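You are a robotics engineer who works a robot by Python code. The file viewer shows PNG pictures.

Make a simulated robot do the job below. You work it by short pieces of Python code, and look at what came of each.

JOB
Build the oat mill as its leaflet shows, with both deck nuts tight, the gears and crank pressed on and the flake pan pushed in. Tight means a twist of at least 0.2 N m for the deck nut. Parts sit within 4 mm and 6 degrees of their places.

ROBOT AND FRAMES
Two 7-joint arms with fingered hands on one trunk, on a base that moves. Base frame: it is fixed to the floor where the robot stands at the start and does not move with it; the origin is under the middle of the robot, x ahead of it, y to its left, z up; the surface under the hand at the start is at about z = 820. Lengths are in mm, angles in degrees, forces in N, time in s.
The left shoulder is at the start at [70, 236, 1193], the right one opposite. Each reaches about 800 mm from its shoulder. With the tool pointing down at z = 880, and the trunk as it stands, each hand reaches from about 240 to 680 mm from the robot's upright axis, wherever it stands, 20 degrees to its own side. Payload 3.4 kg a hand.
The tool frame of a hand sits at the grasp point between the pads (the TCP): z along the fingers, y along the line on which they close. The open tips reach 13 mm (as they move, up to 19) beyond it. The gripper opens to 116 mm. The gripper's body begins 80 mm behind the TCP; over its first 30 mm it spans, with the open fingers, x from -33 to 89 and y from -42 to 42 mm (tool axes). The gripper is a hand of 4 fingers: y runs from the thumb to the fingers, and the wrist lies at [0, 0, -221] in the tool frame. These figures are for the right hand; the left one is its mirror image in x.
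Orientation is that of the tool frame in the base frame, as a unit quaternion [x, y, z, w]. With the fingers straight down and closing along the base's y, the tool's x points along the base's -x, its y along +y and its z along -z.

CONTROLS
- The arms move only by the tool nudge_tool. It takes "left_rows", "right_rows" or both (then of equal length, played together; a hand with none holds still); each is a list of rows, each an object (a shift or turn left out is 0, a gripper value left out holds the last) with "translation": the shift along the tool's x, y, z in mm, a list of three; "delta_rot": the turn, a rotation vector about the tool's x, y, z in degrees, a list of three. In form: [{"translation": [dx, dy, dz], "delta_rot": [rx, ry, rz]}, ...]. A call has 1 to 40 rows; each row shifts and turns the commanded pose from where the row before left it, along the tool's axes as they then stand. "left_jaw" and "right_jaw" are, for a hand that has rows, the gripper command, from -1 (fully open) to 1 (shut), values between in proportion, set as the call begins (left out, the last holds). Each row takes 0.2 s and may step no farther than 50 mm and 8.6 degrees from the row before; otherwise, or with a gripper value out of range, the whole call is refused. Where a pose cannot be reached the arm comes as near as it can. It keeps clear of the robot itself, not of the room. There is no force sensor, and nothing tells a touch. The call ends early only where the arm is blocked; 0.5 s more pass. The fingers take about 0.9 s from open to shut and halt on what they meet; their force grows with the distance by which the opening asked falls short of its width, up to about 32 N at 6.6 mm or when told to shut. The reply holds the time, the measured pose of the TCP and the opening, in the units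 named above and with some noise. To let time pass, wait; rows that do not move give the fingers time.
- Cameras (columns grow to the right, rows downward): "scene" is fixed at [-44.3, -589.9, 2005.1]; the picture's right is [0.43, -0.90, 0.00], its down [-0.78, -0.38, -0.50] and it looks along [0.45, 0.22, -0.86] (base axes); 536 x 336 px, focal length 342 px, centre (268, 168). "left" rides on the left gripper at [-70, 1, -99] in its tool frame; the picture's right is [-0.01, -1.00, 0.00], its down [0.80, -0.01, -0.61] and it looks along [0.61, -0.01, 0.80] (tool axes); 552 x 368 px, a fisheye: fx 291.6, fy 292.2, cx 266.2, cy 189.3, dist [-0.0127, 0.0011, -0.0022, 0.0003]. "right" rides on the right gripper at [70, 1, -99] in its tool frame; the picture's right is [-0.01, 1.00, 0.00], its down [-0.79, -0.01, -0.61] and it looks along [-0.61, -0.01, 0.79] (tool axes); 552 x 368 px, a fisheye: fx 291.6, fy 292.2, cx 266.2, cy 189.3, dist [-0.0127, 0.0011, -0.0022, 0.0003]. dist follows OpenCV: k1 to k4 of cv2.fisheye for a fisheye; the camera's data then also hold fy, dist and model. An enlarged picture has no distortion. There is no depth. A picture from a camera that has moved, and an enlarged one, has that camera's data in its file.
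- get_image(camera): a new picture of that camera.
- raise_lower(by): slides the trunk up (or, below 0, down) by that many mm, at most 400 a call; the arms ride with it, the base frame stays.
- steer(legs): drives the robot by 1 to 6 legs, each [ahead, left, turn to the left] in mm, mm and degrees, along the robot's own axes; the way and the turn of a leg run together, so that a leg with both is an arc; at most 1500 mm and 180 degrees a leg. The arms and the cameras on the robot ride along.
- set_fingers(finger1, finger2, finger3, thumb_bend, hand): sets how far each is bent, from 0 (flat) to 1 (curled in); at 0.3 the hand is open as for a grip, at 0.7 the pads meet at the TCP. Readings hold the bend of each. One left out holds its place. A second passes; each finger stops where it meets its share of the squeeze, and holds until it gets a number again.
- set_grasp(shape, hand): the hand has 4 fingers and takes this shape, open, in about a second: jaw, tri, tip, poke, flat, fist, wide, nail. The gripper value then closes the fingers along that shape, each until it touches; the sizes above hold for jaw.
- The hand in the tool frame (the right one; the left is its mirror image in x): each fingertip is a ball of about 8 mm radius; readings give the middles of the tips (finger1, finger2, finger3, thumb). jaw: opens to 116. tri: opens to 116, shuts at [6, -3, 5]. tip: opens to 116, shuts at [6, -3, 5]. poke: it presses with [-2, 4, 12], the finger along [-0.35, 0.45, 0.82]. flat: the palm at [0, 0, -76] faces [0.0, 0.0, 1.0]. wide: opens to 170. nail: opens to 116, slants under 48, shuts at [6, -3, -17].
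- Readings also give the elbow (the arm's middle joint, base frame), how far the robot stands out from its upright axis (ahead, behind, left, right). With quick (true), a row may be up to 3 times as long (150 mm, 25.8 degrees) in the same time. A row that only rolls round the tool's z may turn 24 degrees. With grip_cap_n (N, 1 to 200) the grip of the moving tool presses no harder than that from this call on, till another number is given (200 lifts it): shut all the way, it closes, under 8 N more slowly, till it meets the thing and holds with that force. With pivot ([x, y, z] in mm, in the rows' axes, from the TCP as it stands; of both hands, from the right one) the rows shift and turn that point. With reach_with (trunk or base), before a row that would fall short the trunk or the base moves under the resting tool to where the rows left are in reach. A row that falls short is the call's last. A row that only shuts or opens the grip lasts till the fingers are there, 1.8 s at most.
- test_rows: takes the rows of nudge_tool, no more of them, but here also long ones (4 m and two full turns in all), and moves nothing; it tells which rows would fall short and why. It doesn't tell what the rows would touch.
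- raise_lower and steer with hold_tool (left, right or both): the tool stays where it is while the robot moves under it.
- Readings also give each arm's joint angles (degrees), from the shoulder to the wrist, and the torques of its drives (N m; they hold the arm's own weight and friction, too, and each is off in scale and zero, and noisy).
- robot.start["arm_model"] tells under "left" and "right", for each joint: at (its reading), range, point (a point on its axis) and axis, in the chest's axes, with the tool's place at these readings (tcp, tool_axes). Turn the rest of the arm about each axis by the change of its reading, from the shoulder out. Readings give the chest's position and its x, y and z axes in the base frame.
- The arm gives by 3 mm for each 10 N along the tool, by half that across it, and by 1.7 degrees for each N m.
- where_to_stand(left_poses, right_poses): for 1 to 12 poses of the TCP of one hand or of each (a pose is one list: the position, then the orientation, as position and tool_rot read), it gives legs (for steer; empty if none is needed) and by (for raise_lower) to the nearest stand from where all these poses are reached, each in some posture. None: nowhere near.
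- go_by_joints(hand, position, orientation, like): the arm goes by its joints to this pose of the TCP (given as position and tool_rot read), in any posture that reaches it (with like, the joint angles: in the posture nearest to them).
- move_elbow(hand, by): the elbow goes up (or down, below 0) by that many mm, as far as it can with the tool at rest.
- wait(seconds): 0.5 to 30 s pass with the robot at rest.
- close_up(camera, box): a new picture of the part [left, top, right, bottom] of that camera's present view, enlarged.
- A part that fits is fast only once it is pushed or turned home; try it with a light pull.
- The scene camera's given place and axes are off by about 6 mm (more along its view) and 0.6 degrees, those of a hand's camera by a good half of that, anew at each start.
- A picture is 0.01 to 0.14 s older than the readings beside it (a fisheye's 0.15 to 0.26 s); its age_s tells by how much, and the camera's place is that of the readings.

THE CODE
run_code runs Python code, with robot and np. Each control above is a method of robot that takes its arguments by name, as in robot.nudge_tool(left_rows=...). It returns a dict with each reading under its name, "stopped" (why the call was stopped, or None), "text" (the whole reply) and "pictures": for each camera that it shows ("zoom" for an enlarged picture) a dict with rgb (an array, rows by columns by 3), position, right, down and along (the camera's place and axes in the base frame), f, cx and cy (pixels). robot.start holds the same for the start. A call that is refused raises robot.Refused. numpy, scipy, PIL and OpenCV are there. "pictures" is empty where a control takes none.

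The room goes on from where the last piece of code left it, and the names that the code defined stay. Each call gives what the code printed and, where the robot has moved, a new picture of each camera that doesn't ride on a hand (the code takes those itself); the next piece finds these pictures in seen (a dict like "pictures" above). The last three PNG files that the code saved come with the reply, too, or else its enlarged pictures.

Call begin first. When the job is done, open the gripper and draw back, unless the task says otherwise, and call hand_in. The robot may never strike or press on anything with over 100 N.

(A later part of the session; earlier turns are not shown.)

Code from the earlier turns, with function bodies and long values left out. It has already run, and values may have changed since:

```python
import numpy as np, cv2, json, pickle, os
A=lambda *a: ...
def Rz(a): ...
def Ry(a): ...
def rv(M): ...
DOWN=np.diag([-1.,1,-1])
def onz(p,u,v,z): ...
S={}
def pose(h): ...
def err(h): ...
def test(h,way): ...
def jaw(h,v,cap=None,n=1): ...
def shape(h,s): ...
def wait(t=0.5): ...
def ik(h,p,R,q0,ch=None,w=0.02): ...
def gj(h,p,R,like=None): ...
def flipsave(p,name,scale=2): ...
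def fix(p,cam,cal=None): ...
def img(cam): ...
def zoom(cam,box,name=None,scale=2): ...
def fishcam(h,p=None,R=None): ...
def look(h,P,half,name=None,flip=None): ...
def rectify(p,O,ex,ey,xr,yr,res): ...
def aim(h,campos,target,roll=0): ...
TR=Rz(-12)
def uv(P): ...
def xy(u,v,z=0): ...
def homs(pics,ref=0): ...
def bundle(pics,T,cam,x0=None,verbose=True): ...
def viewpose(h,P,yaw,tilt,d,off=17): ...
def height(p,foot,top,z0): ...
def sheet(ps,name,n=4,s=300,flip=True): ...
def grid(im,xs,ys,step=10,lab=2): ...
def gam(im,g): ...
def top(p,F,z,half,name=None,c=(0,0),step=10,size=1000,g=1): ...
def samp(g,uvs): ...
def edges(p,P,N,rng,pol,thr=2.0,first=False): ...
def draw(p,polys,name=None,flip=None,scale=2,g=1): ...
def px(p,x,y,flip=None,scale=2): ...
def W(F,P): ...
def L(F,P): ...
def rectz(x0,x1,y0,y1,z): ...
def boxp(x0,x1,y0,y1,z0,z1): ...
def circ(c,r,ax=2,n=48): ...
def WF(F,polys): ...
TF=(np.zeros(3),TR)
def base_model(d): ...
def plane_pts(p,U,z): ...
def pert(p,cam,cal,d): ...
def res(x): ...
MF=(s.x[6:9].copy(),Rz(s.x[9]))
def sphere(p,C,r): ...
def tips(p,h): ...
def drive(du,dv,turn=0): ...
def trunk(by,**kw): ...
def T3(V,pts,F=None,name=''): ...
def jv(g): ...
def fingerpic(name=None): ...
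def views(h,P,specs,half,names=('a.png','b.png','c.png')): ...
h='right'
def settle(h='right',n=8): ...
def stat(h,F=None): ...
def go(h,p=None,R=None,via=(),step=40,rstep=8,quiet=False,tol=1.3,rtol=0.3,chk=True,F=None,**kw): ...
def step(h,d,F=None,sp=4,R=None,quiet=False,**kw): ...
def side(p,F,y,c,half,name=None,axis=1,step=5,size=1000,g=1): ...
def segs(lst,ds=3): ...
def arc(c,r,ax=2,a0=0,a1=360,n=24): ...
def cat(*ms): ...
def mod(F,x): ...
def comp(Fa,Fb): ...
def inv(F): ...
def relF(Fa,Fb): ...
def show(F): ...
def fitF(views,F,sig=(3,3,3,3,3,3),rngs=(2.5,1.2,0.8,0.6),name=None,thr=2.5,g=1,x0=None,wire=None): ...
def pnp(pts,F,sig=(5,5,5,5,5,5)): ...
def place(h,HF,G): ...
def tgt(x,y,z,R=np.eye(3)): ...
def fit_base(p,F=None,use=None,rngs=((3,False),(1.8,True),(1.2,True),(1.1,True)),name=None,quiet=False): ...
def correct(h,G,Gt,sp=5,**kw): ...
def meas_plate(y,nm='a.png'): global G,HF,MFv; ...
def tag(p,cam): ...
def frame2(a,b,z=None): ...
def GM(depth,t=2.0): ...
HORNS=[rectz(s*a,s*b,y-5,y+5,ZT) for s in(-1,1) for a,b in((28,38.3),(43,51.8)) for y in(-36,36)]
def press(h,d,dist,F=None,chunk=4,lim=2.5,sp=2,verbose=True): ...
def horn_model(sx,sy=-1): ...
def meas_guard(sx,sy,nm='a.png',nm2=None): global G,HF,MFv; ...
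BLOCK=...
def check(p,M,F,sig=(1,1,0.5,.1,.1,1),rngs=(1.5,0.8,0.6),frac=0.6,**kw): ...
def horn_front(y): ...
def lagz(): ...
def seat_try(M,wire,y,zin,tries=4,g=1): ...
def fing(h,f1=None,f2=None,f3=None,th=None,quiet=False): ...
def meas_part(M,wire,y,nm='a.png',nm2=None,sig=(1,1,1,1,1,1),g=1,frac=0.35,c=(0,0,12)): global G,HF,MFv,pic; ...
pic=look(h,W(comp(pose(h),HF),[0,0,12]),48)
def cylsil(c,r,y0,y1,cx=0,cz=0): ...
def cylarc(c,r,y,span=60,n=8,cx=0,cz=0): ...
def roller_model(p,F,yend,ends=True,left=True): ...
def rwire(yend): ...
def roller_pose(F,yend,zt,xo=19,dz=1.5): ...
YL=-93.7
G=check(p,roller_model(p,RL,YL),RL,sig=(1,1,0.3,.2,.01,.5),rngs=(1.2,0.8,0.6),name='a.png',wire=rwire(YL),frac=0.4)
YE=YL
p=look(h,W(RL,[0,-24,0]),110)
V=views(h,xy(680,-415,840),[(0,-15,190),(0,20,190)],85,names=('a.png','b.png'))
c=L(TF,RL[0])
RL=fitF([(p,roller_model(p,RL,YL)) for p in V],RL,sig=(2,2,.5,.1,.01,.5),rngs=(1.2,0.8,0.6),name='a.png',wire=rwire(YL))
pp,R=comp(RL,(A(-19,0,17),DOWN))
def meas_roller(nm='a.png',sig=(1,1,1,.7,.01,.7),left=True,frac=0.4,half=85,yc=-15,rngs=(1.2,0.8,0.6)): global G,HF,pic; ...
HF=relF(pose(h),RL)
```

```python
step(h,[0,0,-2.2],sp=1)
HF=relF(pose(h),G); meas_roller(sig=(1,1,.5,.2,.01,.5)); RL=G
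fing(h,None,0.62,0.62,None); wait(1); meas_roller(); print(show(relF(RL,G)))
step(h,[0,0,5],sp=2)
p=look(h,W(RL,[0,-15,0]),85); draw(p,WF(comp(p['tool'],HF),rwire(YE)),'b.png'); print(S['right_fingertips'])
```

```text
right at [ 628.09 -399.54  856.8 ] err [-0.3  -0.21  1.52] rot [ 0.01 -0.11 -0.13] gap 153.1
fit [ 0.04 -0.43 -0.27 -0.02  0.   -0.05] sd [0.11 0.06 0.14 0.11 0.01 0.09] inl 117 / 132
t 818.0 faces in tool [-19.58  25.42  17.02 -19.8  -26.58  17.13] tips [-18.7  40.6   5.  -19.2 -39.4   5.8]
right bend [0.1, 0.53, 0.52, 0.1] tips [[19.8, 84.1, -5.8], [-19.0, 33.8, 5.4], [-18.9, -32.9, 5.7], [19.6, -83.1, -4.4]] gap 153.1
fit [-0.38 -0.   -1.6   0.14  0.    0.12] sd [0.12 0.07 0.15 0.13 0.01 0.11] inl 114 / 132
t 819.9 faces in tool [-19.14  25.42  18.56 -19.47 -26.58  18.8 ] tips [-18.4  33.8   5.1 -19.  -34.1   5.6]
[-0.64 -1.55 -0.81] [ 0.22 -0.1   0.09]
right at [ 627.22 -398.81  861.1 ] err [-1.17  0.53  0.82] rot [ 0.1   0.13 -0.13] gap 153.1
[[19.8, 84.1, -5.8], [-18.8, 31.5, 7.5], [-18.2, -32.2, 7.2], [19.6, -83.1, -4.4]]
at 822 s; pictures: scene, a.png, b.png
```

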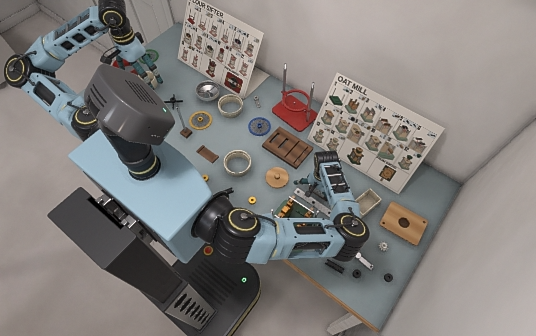

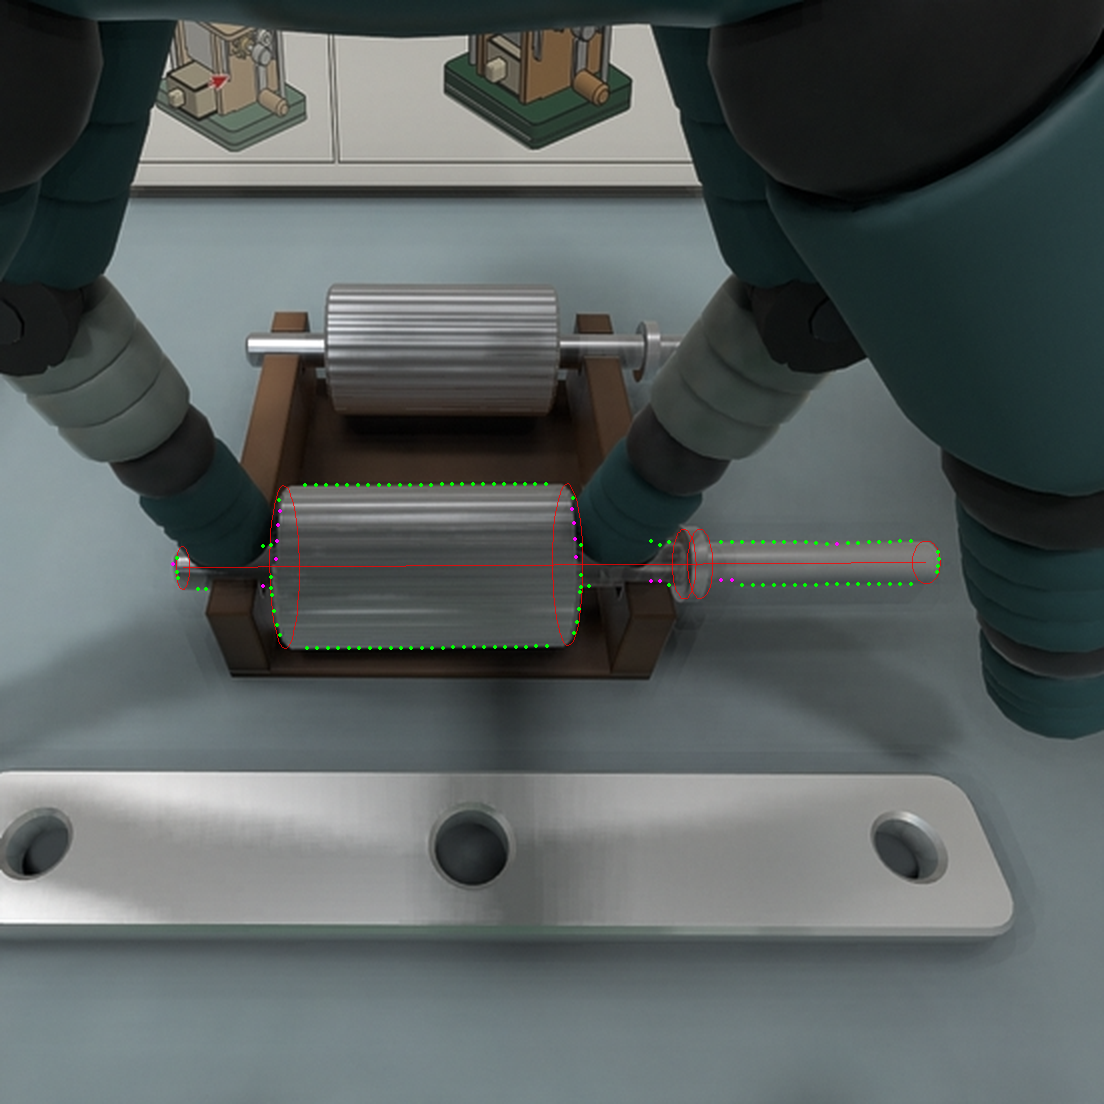

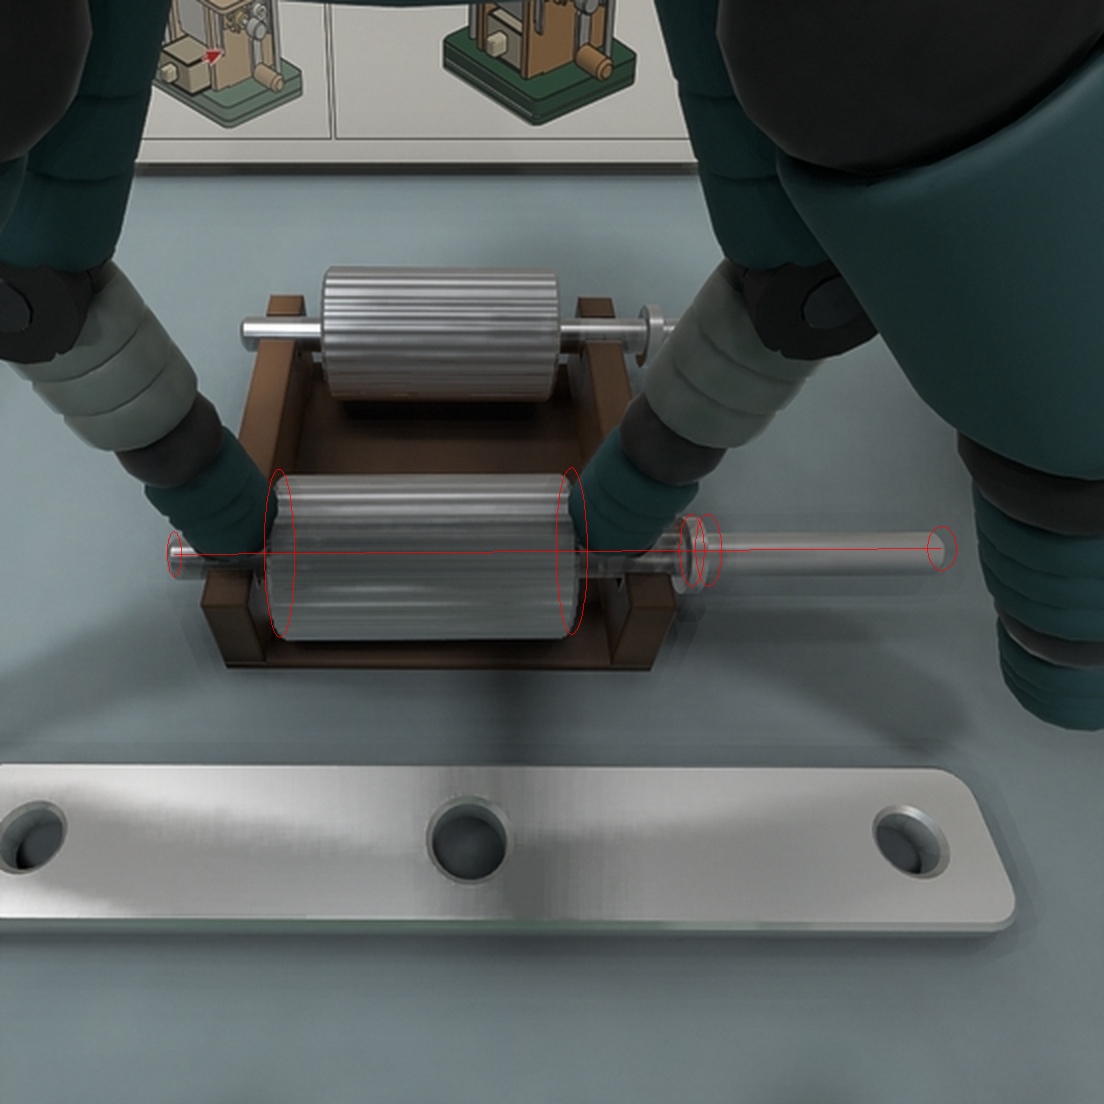

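```python
HF=(HF[0]+A(0,0.5,2.5),HF[1])
meas_roller(sig=(1,1,2,.7,.01,.7)); print(show(relF(RL,G)))
wait(3); meas_roller('b.png'); print(show(relF(RL,G)))
```

```text
fit [ 0.92  0.04  0.04 -0.12 -0.   -0.16] sd [0.12 0.07 0.16 0.14 0.01 0.11] inl 110 / 132
t 821.6 faces in tool [-20.13  25.96  21.08 -20.32 -26.03  21.21] tips [-18.8  31.5   7.5 -18.2 -32.2   7.2]
[-0.33 -0.06 -0.62] [ 0.14  0.26 -0.06]
fit [-0.22  0.29 -0.02 -0.02  0.   -0.02] sd [0.12 0.07 0.16 0.14 0.01 0.11] inl 109 / 132
t 824.6 faces in tool [-19.92  26.26  21.1  -20.09 -25.74  21.22] tips [-18.8  31.5   7.5 -18.2 -32.2   7.2]
[-0.54  0.19 -0.68] [ 0.12  0.26 -0.08]
at 825 s; pictures: scene, a.png, b.png
```

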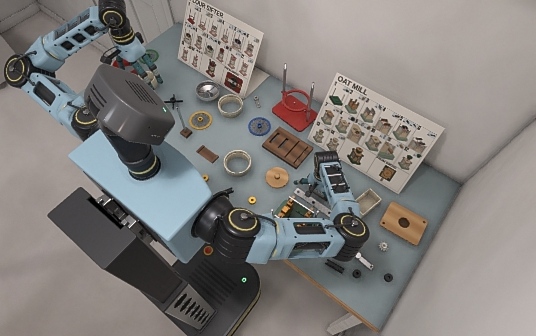

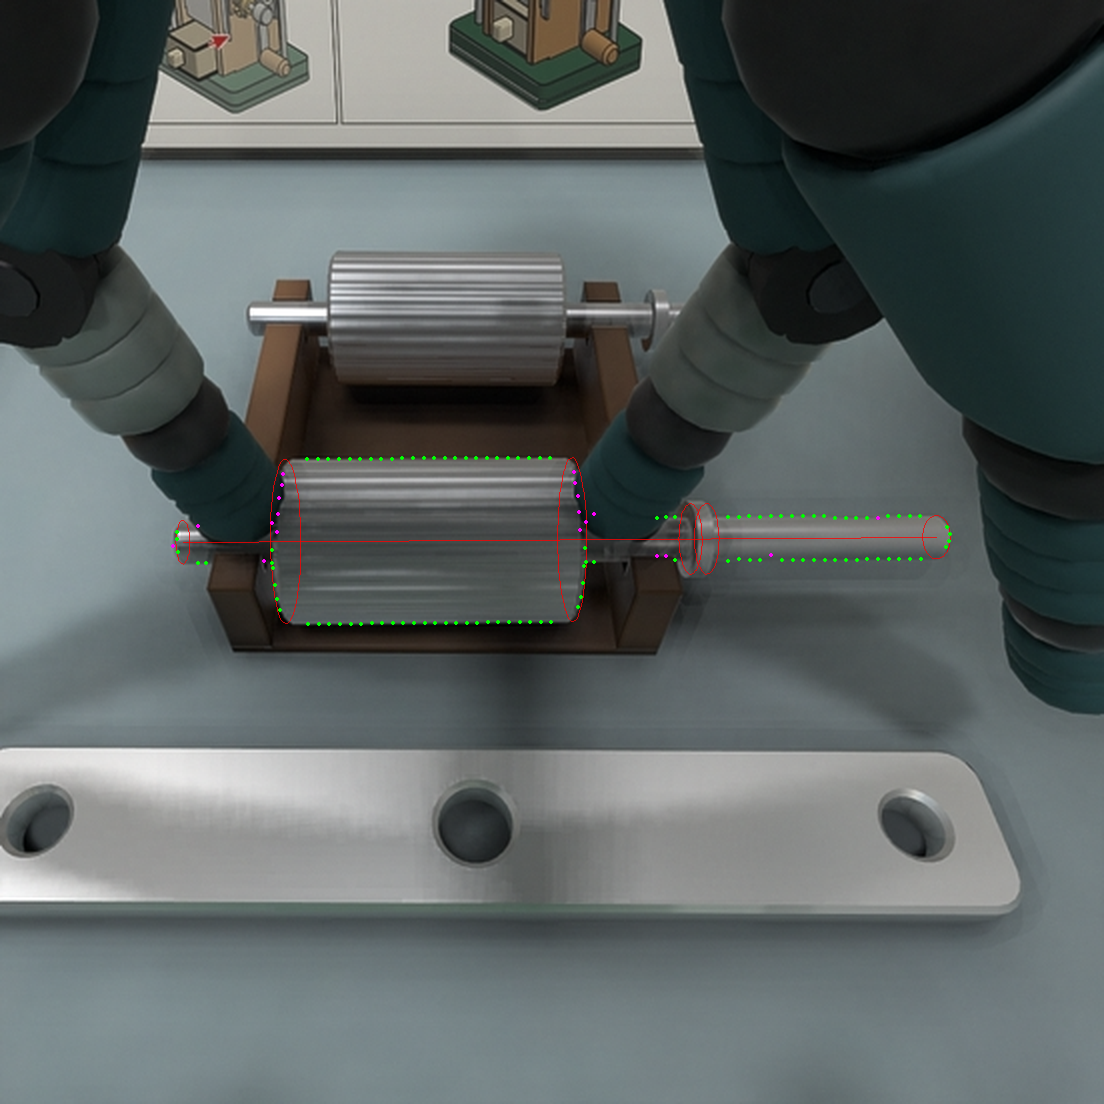

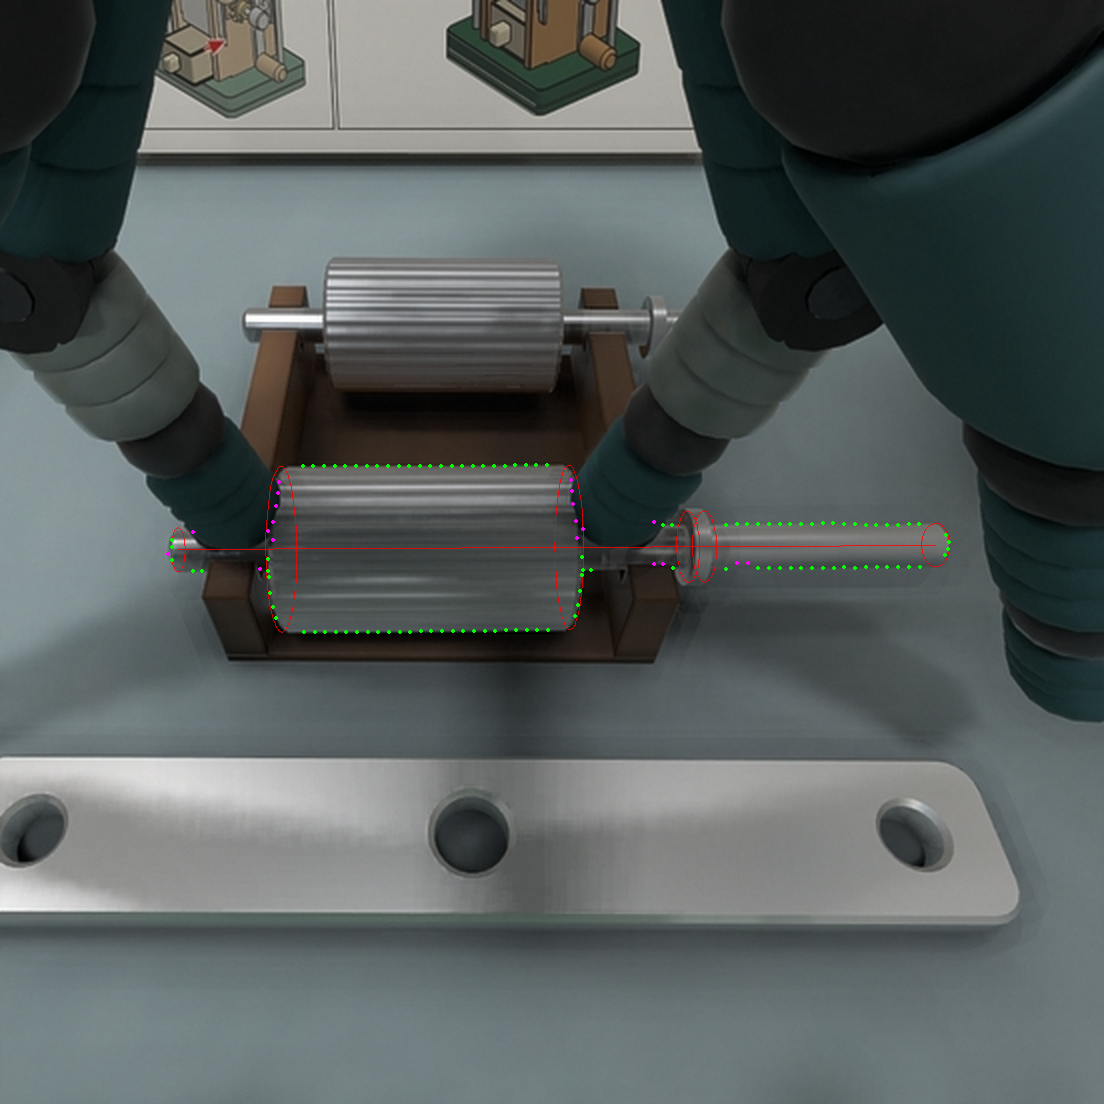

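```python
step(h,[0,0,5],sp=2)
p=look(h,W(RL,[0,-15,0]),85); draw(p,(WF(comp(p['tool'],HF),rwire(YE)),WF(RL,rwire(YE))),'b.png'); print(S['right_fingertips'])
```

```text
right at [ 626.82 -399.81  867.4 ] err [-1.57 -0.48  2.12] rot [ 0.13 -0.1  -0.13] gap 153.1
[[19.8, 84.1, -5.8], [-18.8, 29.1, 7.0], [-18.3, -29.3, 7.1], [19.6, -83.1, -4.4]]
at 826 s; pictures: scene, b.png
```

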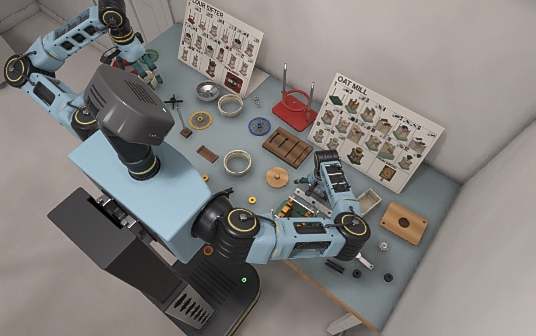

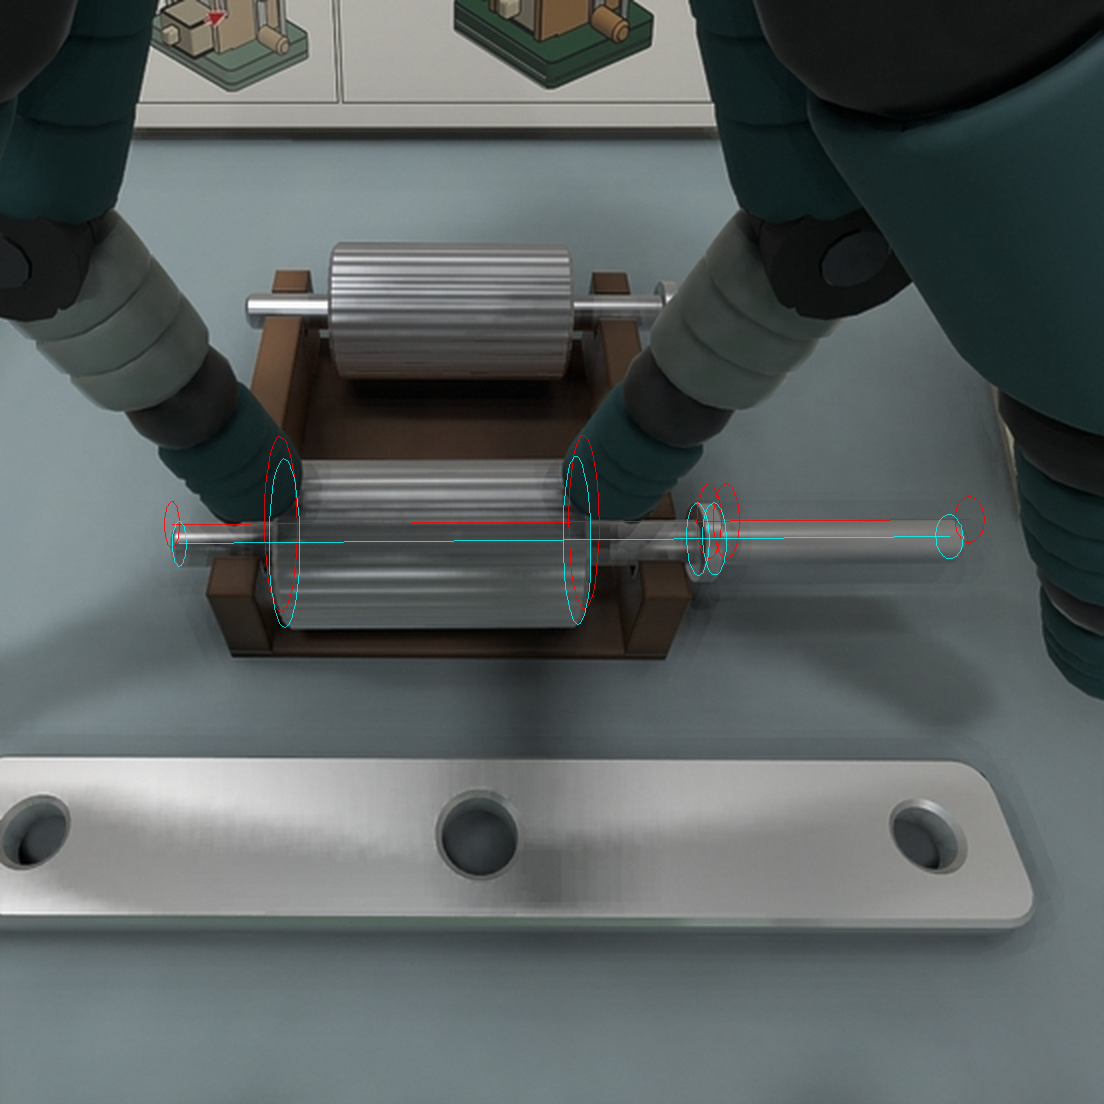

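```python
fing(h,None,0.45,0.45,None); wait(0.5)
step(h,[0,0,50],sp=10)
shape(h,'jaw'); jaw(h,jv(46))
for yw in (90,-90):
    Rg=Rz(yw)@Ry(0)@DOWN
    print(yw,test(h,[(W(RL,[0,0,60]),RL[1]@Rg),(W(RL,[0,0,5]),None),(W(RL,[0,0,200]),None),(W(MF,[-10,0,170]),None),(W(MF,[-10,0,105]),MF[1]@Ry(15)@Rg)])[:300])
    q,r=ik(h,W(MF,[-10,0,105]),MF[1]@Ry(15)@Rg,S['right_joint angles']); print(q,r)
```

```text
right bend [0.1, 0.45, 0.45, 0.1] tips [[19.8, 84.1, -5.8], [-18.7, 44.1, 5.1], [-19.6, -44.1, 5.0], [19.6, -83.1, -4.4]] gap 153.1
right at [ 626.61 -401.7   916.7 ] err [-1.79 -2.36  1.42] rot [ 0.12  0.01 -0.13] gap 153.1
right gap 45.6 tips [[18.7, 29.3, 4.5], [-19.4, 31.3, 4.2], [-19.5, -30.1, 3.8], [18.9, -30.6, 3.9]]
90 every row is in reach
right fingertips at the last pose, as now bent (base frame): [[332.0, -499.0, 960.0], [339.0, -462.0, 960.0], [396.0, -474.0, 944.0], [390.0, -511.0, 944.0]]
[  67.39   69.3   -90.59  125.58   83.25  -85.39 -124.25] 0.015746121397492815
-90 every row is in reach
right fingertips at the last pose, as now bent (base frame): [[396.0, -474.0, 944.0], [390.0, -511.0, 944.0], [332.0, -500.0, 960.0], [339.0, -462.0, 960.0]]
[ 64.1   69.3  -87.03 125.6   82.6  -86.44  55.61] 0.02068191057780579
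at 833 s; pictures: scene
```

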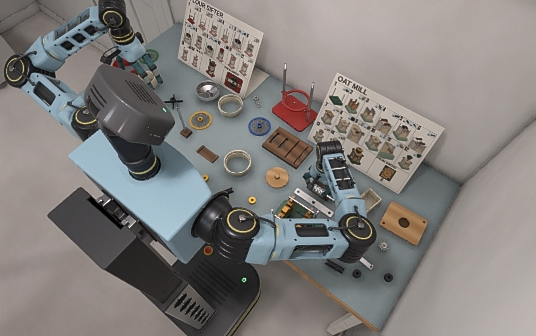

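```python
RG=Rz(-90)@DOWN
RL=(RL[0],Rz(rv(RL[1])[2]))
go(h,W(RL,[0,0,45]),RL[1]@RG)
HF=relF(pose(h),RL)
p=look(h,W(RL,[0,-10,0]),70); draw(p,WF(RL,rwire(YE)),'a.png')
```

```text
right at [ 647.68 -400.29  885.3 ] err [-0.25 -0.98  0.07] rot [-0.36 -0.29 -0.34] gap 45.9 q [ 61  47 -83  87  70 -75  41] elb [ 407. -573. 1194.]
at 838 s; pictures: scene, a.png
```

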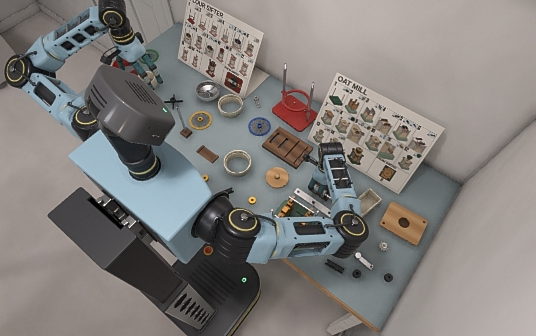

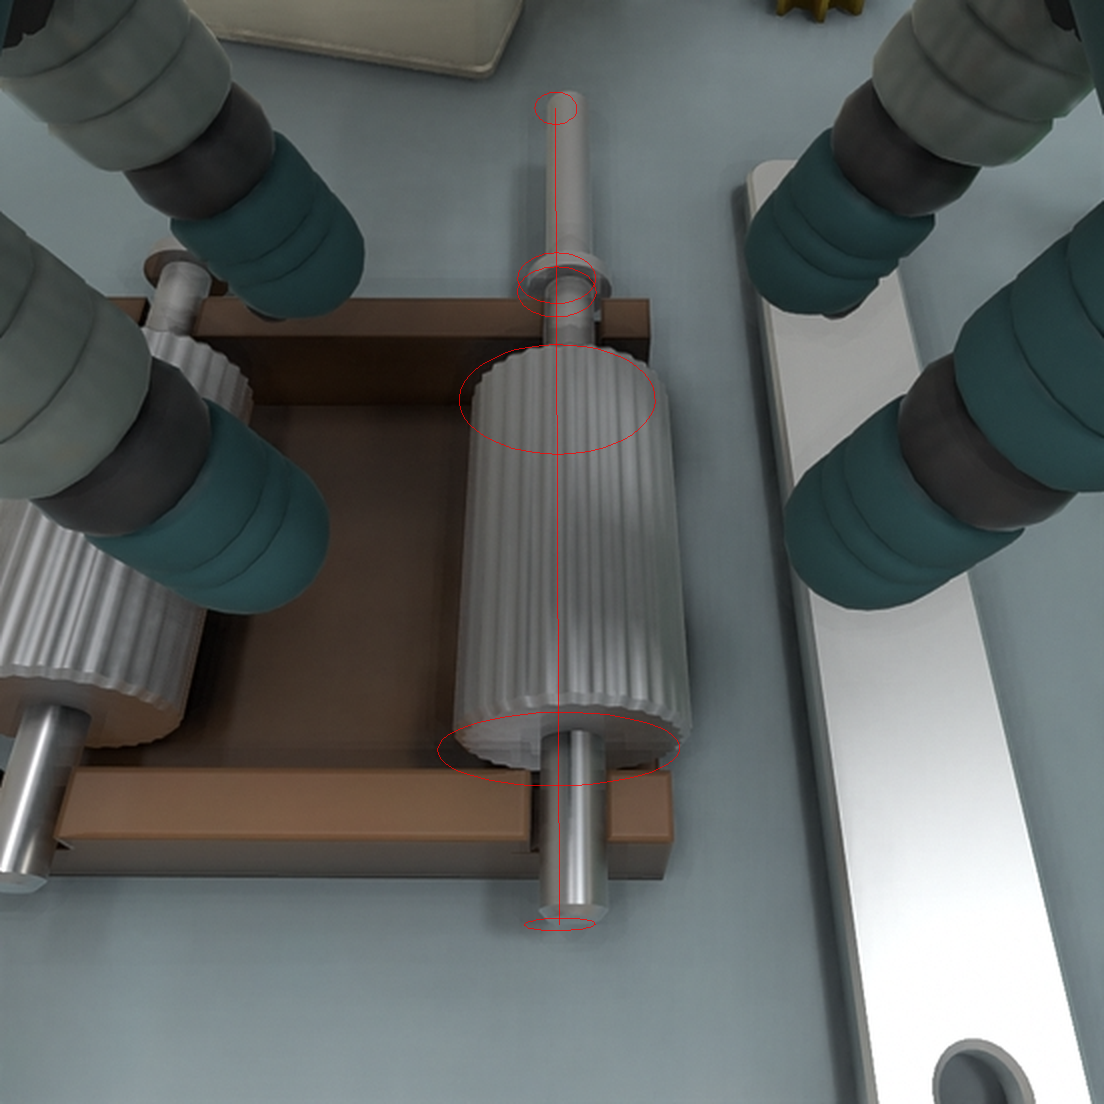

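```python
def roller_model2(p,F,yend,body=True):
    c=L(F,p['position'])
    l=cylsil(c,15,-23,23)+cylsil(c,4,yend+2,-56)+cylsil(c,4,27,43)*2
    ms=[segs(l,2),cylarc(c,14.6,25.6,70,n=14),cylarc(c,14.7,-25.3,60,n=12),cylarc(c,3.8,44.6,50,5),cylarc(c,3.8,yend+0.8,50,4)]
    return cat(*ms)
F0=mod(RL,A(-1.8,-1.0,0,0,0,0))
RL=fitF([(p,roller_model2(p,F0,YE))],F0,sig=(2,2,.4,.1,.01,.5),rngs=(1.2,0.8,0.6),name='a.png',wire=rwire(YE)); print(show(relF(TF,RL)))
go(h,W(RL,[0,0,4.5]),RL[1]@RG,step=10,tol=0.8)
def meas_roller(nm='a.png',sig=(1,1,1,.7,.01,.7),frac=0.3,half=65,yc=0,rngs=(1.2,0.8,0.6)):
    global G,HF,pic
    F0=comp(pose(h),HF); pic=look(h,W(F0,[0,yc,0]),half); F0=comp(pic['tool'],HF)
    G=check(pic,roller_model2(pic,F0,YE),F0,sig=sig,rngs=rngs,name=nm,wire=rwire(YE),frac=frac); HF=relF(pic['tool'],G)
    print('t',S['clock'],'faces in tool',W(HF,[[0,26,0],[0,-26,0]]).ravel(),'tips',np.ravel(S['right_fingertips']))
HF=relF(pose(h),RL); meas_roller('b.png',sig=(1,1,.4,.2,.01,.5))
```

```text
fit [ 0.01  0.38  0.27 -0.13  0.   -0.27] sd [0.03 0.13 0.2  0.08 0.01 0.03] inl 130 / 155
[ 646.14 -399.94  840.51] [-0.13 -0.    0.05]
right at [ 646.07 -400.42  844.8 ] err [-0.07 -0.5  -0.21] rot [-0.23 -0.32 -0.07] gap 45.9 q [ 57  44 -84  82  68 -70  40] elb [ 410. -561. 1178.]
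fit [-0.02  1.02 -1.04 -0.17  0.   -0.11] sd [0.03 0.15 0.17 0.1  0.01 0.03] inl 128 / 155
t 840.6 faces in tool [ 27.53   0.04   5.34 -24.47  -0.01   5.32] tips [ 18.7  29.3   4.5 -18.7  31.3   4.7 -19.2 -31.6   3.6  18.9 -30.6   3.9]
at 841 s; pictures: scene, a.png, b.png
```

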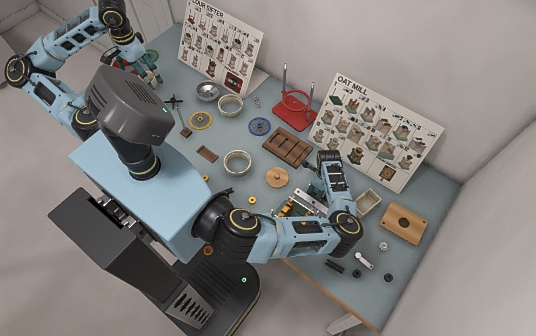

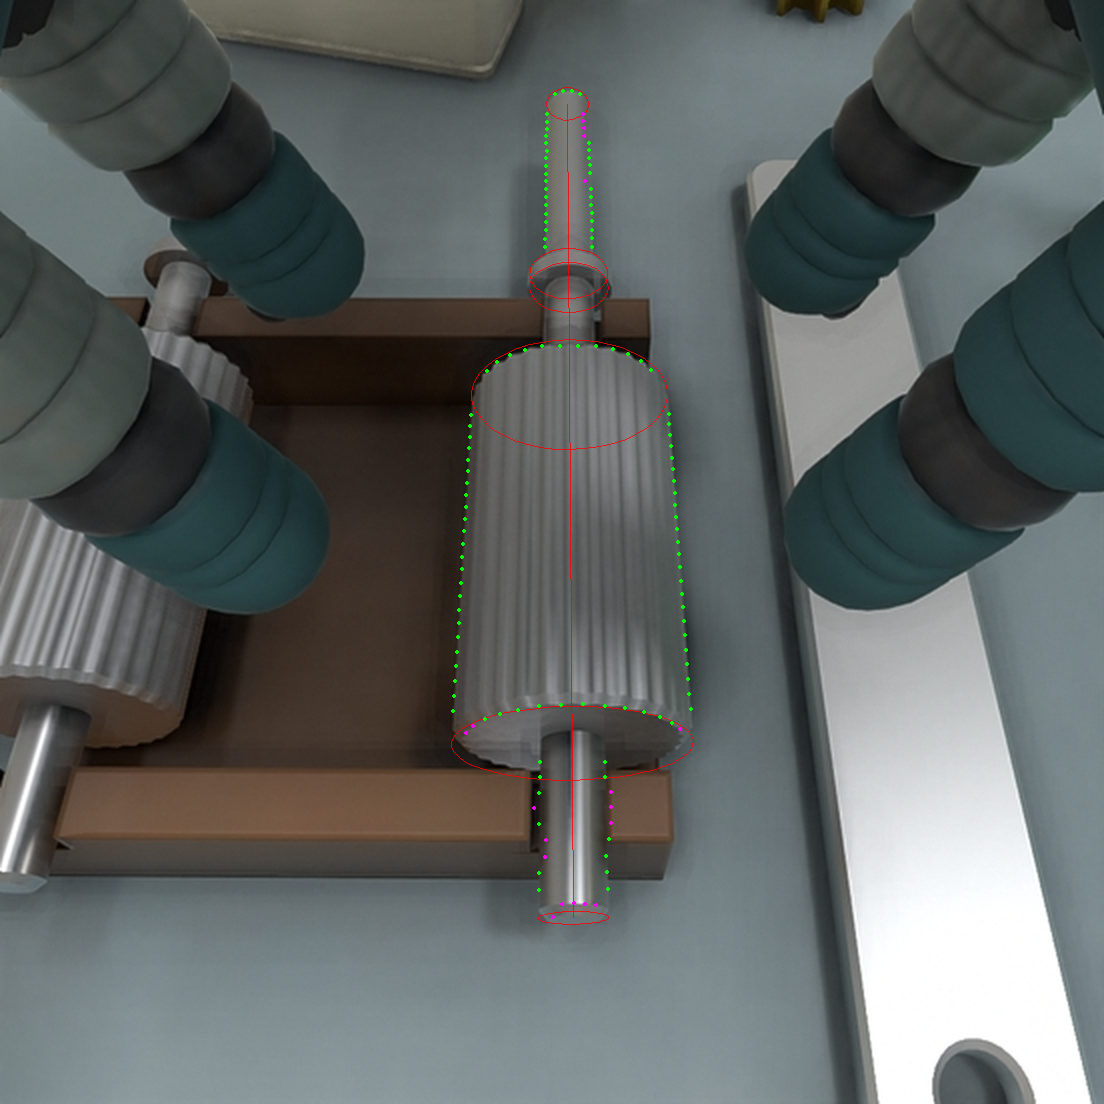

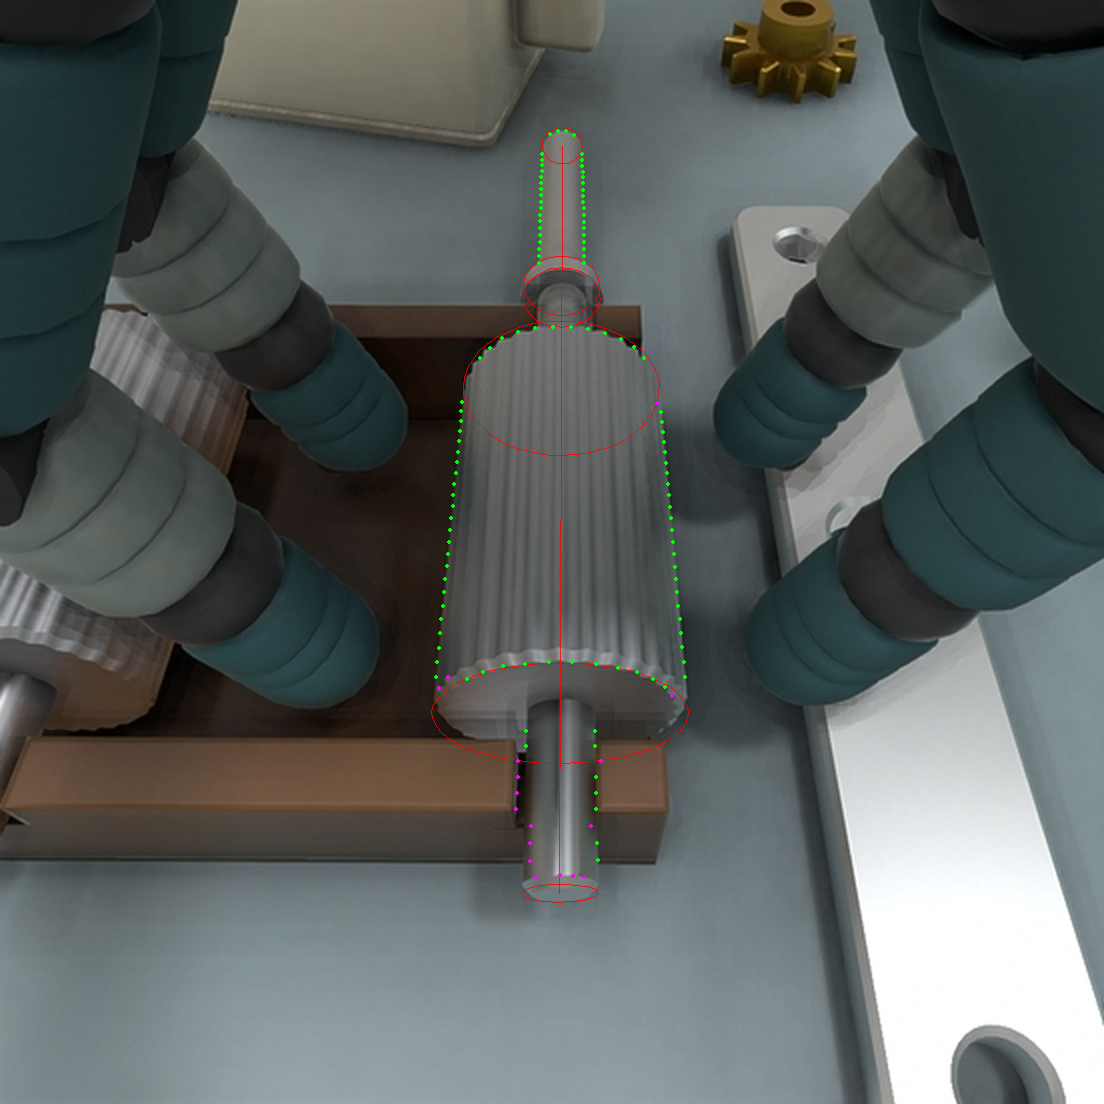

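```python
RL=G
step(h,[0,0.8,-1.5],sp=1)
jaw(h,jv(18)); wait(0.5)
HF=relF(pose(h),RL); meas_roller(); print(show(relF(RL,G)))
step(h,[0,0,6],sp=2); meas_roller(); print(show(relF(RL,G)))
wait(4); meas_roller('b.png'); print(show(relF(RL,G)),S['right_finger_gap'])
```

```text
right at [ 646.17 -398.97  843.4 ] err [ 0.03  0.15 -0.11] rot [-0.15 -0.36 -0.07] gap 45.9
right gap 28.5 tips [[19.1, 19.9, 4.7], [-19.8, 20.1, 3.7], [-18.9, -20.5, 3.9], [18.8, -19.2, 3.0]]
fit [ 0.16 -1.05 -1.03 -0.07  0.   -0.21] sd [0.03 0.17 0.21 0.13 0.01 0.03] inl 122 / 155
t 843.3 faces in tool [ 25.41   0.31   4.88 -26.59   0.08   4.68] tips [ 19.1  19.9   4.7 -19.8  20.1   3.7 -18.9 -20.5   3.9  18.8 -19.2   3. ]
[ 0.52 -1.29  0.15] [-0.13  0.14 -0.19]
right at [ 646.48 -399.93  848.4 ] err [ 0.33 -0.8  -1.11] rot [0.13 0.   0.02] gap 28.5
fit [ 0.01 -0.13 -0.27  0.27  0.    0.04] sd [0.03 0.17 0.22 0.13 0.01 0.03] inl 128 / 155
t 844.9 faces in tool [ 25.28   0.3    5.03 -26.72   0.1    5.06] tips [ 19.1  19.9   4.7 -19.8  20.1   3.7 -19.1 -18.5   4.   18.8 -19.2   3. ]
[ 0.54 -1.51  4.52] [ 0.17  0.05 -0.19]
fit [ 0.   -0.01 -0.01  0.   -0.   -0.01] sd [0.03 0.17 0.21 0.13 0.01 0.03] inl 127 / 155
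t 848.9 faces in tool [ 25.27   0.31   5.04 -26.73   0.1    5.08] tips [ 19.1  19.9   4.7 -19.8  20.1   3.7 -19.1 -18.5   4.   18.8 -19.2   3. ]
[ 0.54 -1.53  4.41] [ 0.16  0.05 -0.2 ] 28.5
at 849 s; pictures: scene, a.png, b.png
```

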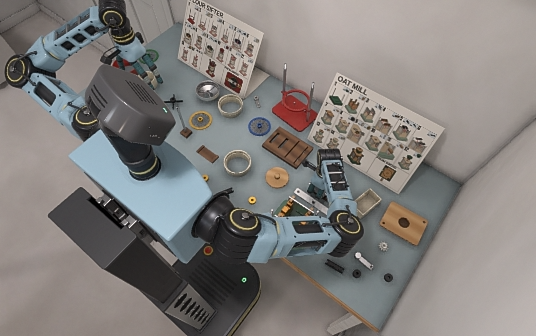

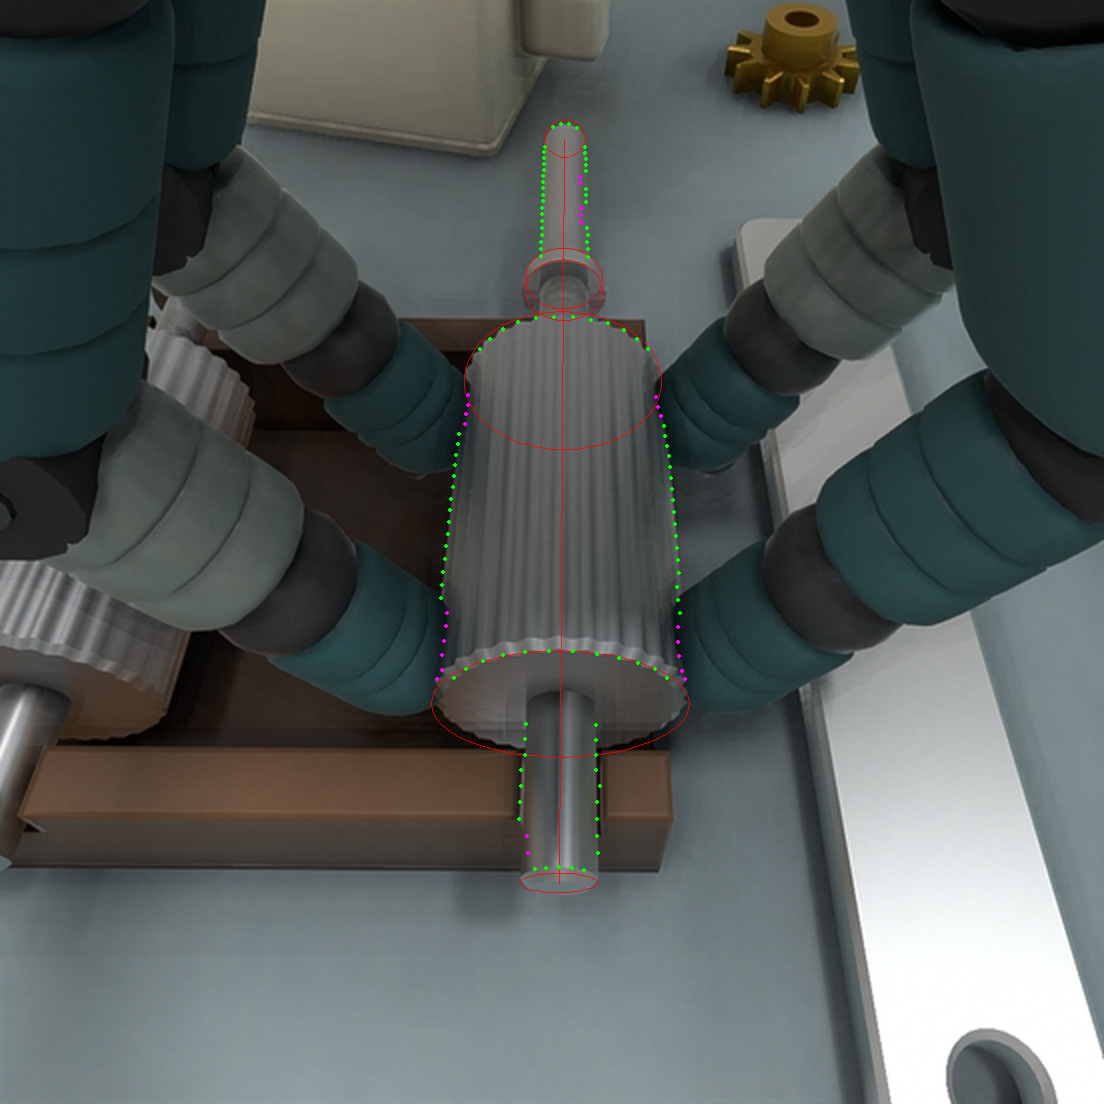

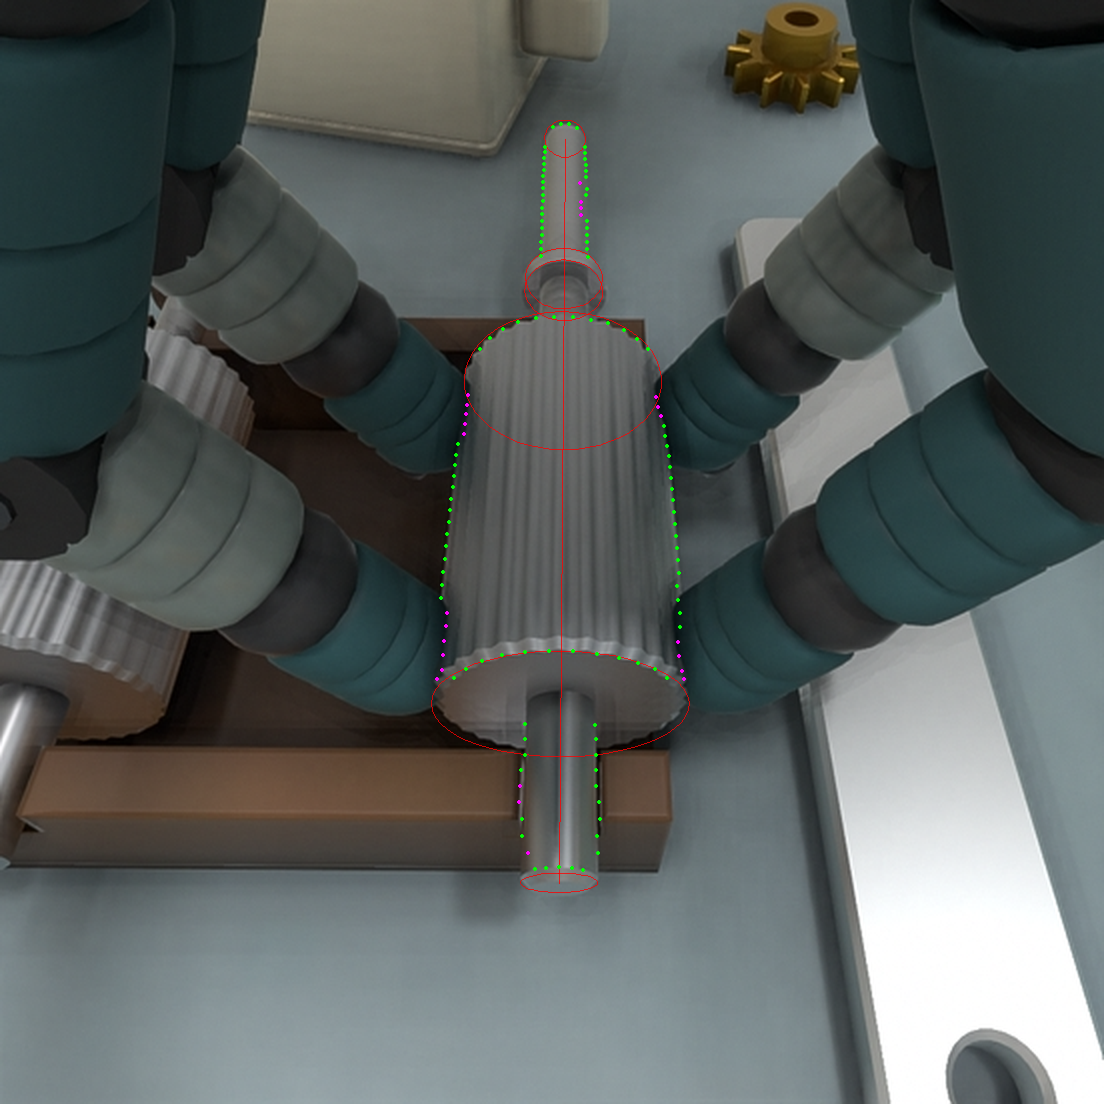

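```python
step(h,[0,0,20],sp=6,quiet=True)
p0=pose(h)[0]
pp,R=place(h,HF,tgt(-13.5,0,175,Ry(20)))
go(h,pp,R,via=[(A(p0[0],p0[1],pp[2]+5),None)],step=25,rstep=5,F=MF)
pp,R=place(h,HF,tgt(-13.5,0,128,Ry(20)))
go(h,pp,R,step=15,F=MF)
meas_roller(); print(show(relF(MF,G)))
p=look(h,W(MF,[0,15,100]),70)
BLKS=WF((A(0,36,74.5),np.eye(3)),BLOCK)+WF((A(0,-36,74.5),np.eye(3)),BLOCK)
draw(p,(WF(MF,BLKS),WF(MF,HORNS)),'b.png');
```

```text
right at [-12.7    1.09 178.91] err [-0.72  0.36 -0.91] rot [0.06 0.03 0.17] gap 28.2 q [  66   69  -75  127   95 -100   57] elb [ 339. -637. 1248.]
right at [-12.36  -0.06 132.21] err [-0.38 -0.8  -0.61] rot [0.06 0.03 0.17] gap 28.1 q [ 62  68 -80 124  89 -94  55] elb [ 341. -636. 1238.]
fit [ 0.13  0.11 -0.61  0.51  0.    0.21] sd [0.03 0.18 0.23 0.13 0.01 0.03] inl 133 / 155
t 859.1 faces in tool [ 25.37   0.34   5.42 -26.63   0.33   5.92] tips [ 19.1  19.9   4.7 -19.8  20.1   3.7 -19.1 -18.5   4.   18.9 -18.8   3.1]
[-13.28  -0.49 127.19] [ 0.56 20.12  0.26]
at 859 s; pictures: scene, a.png, b.png
```

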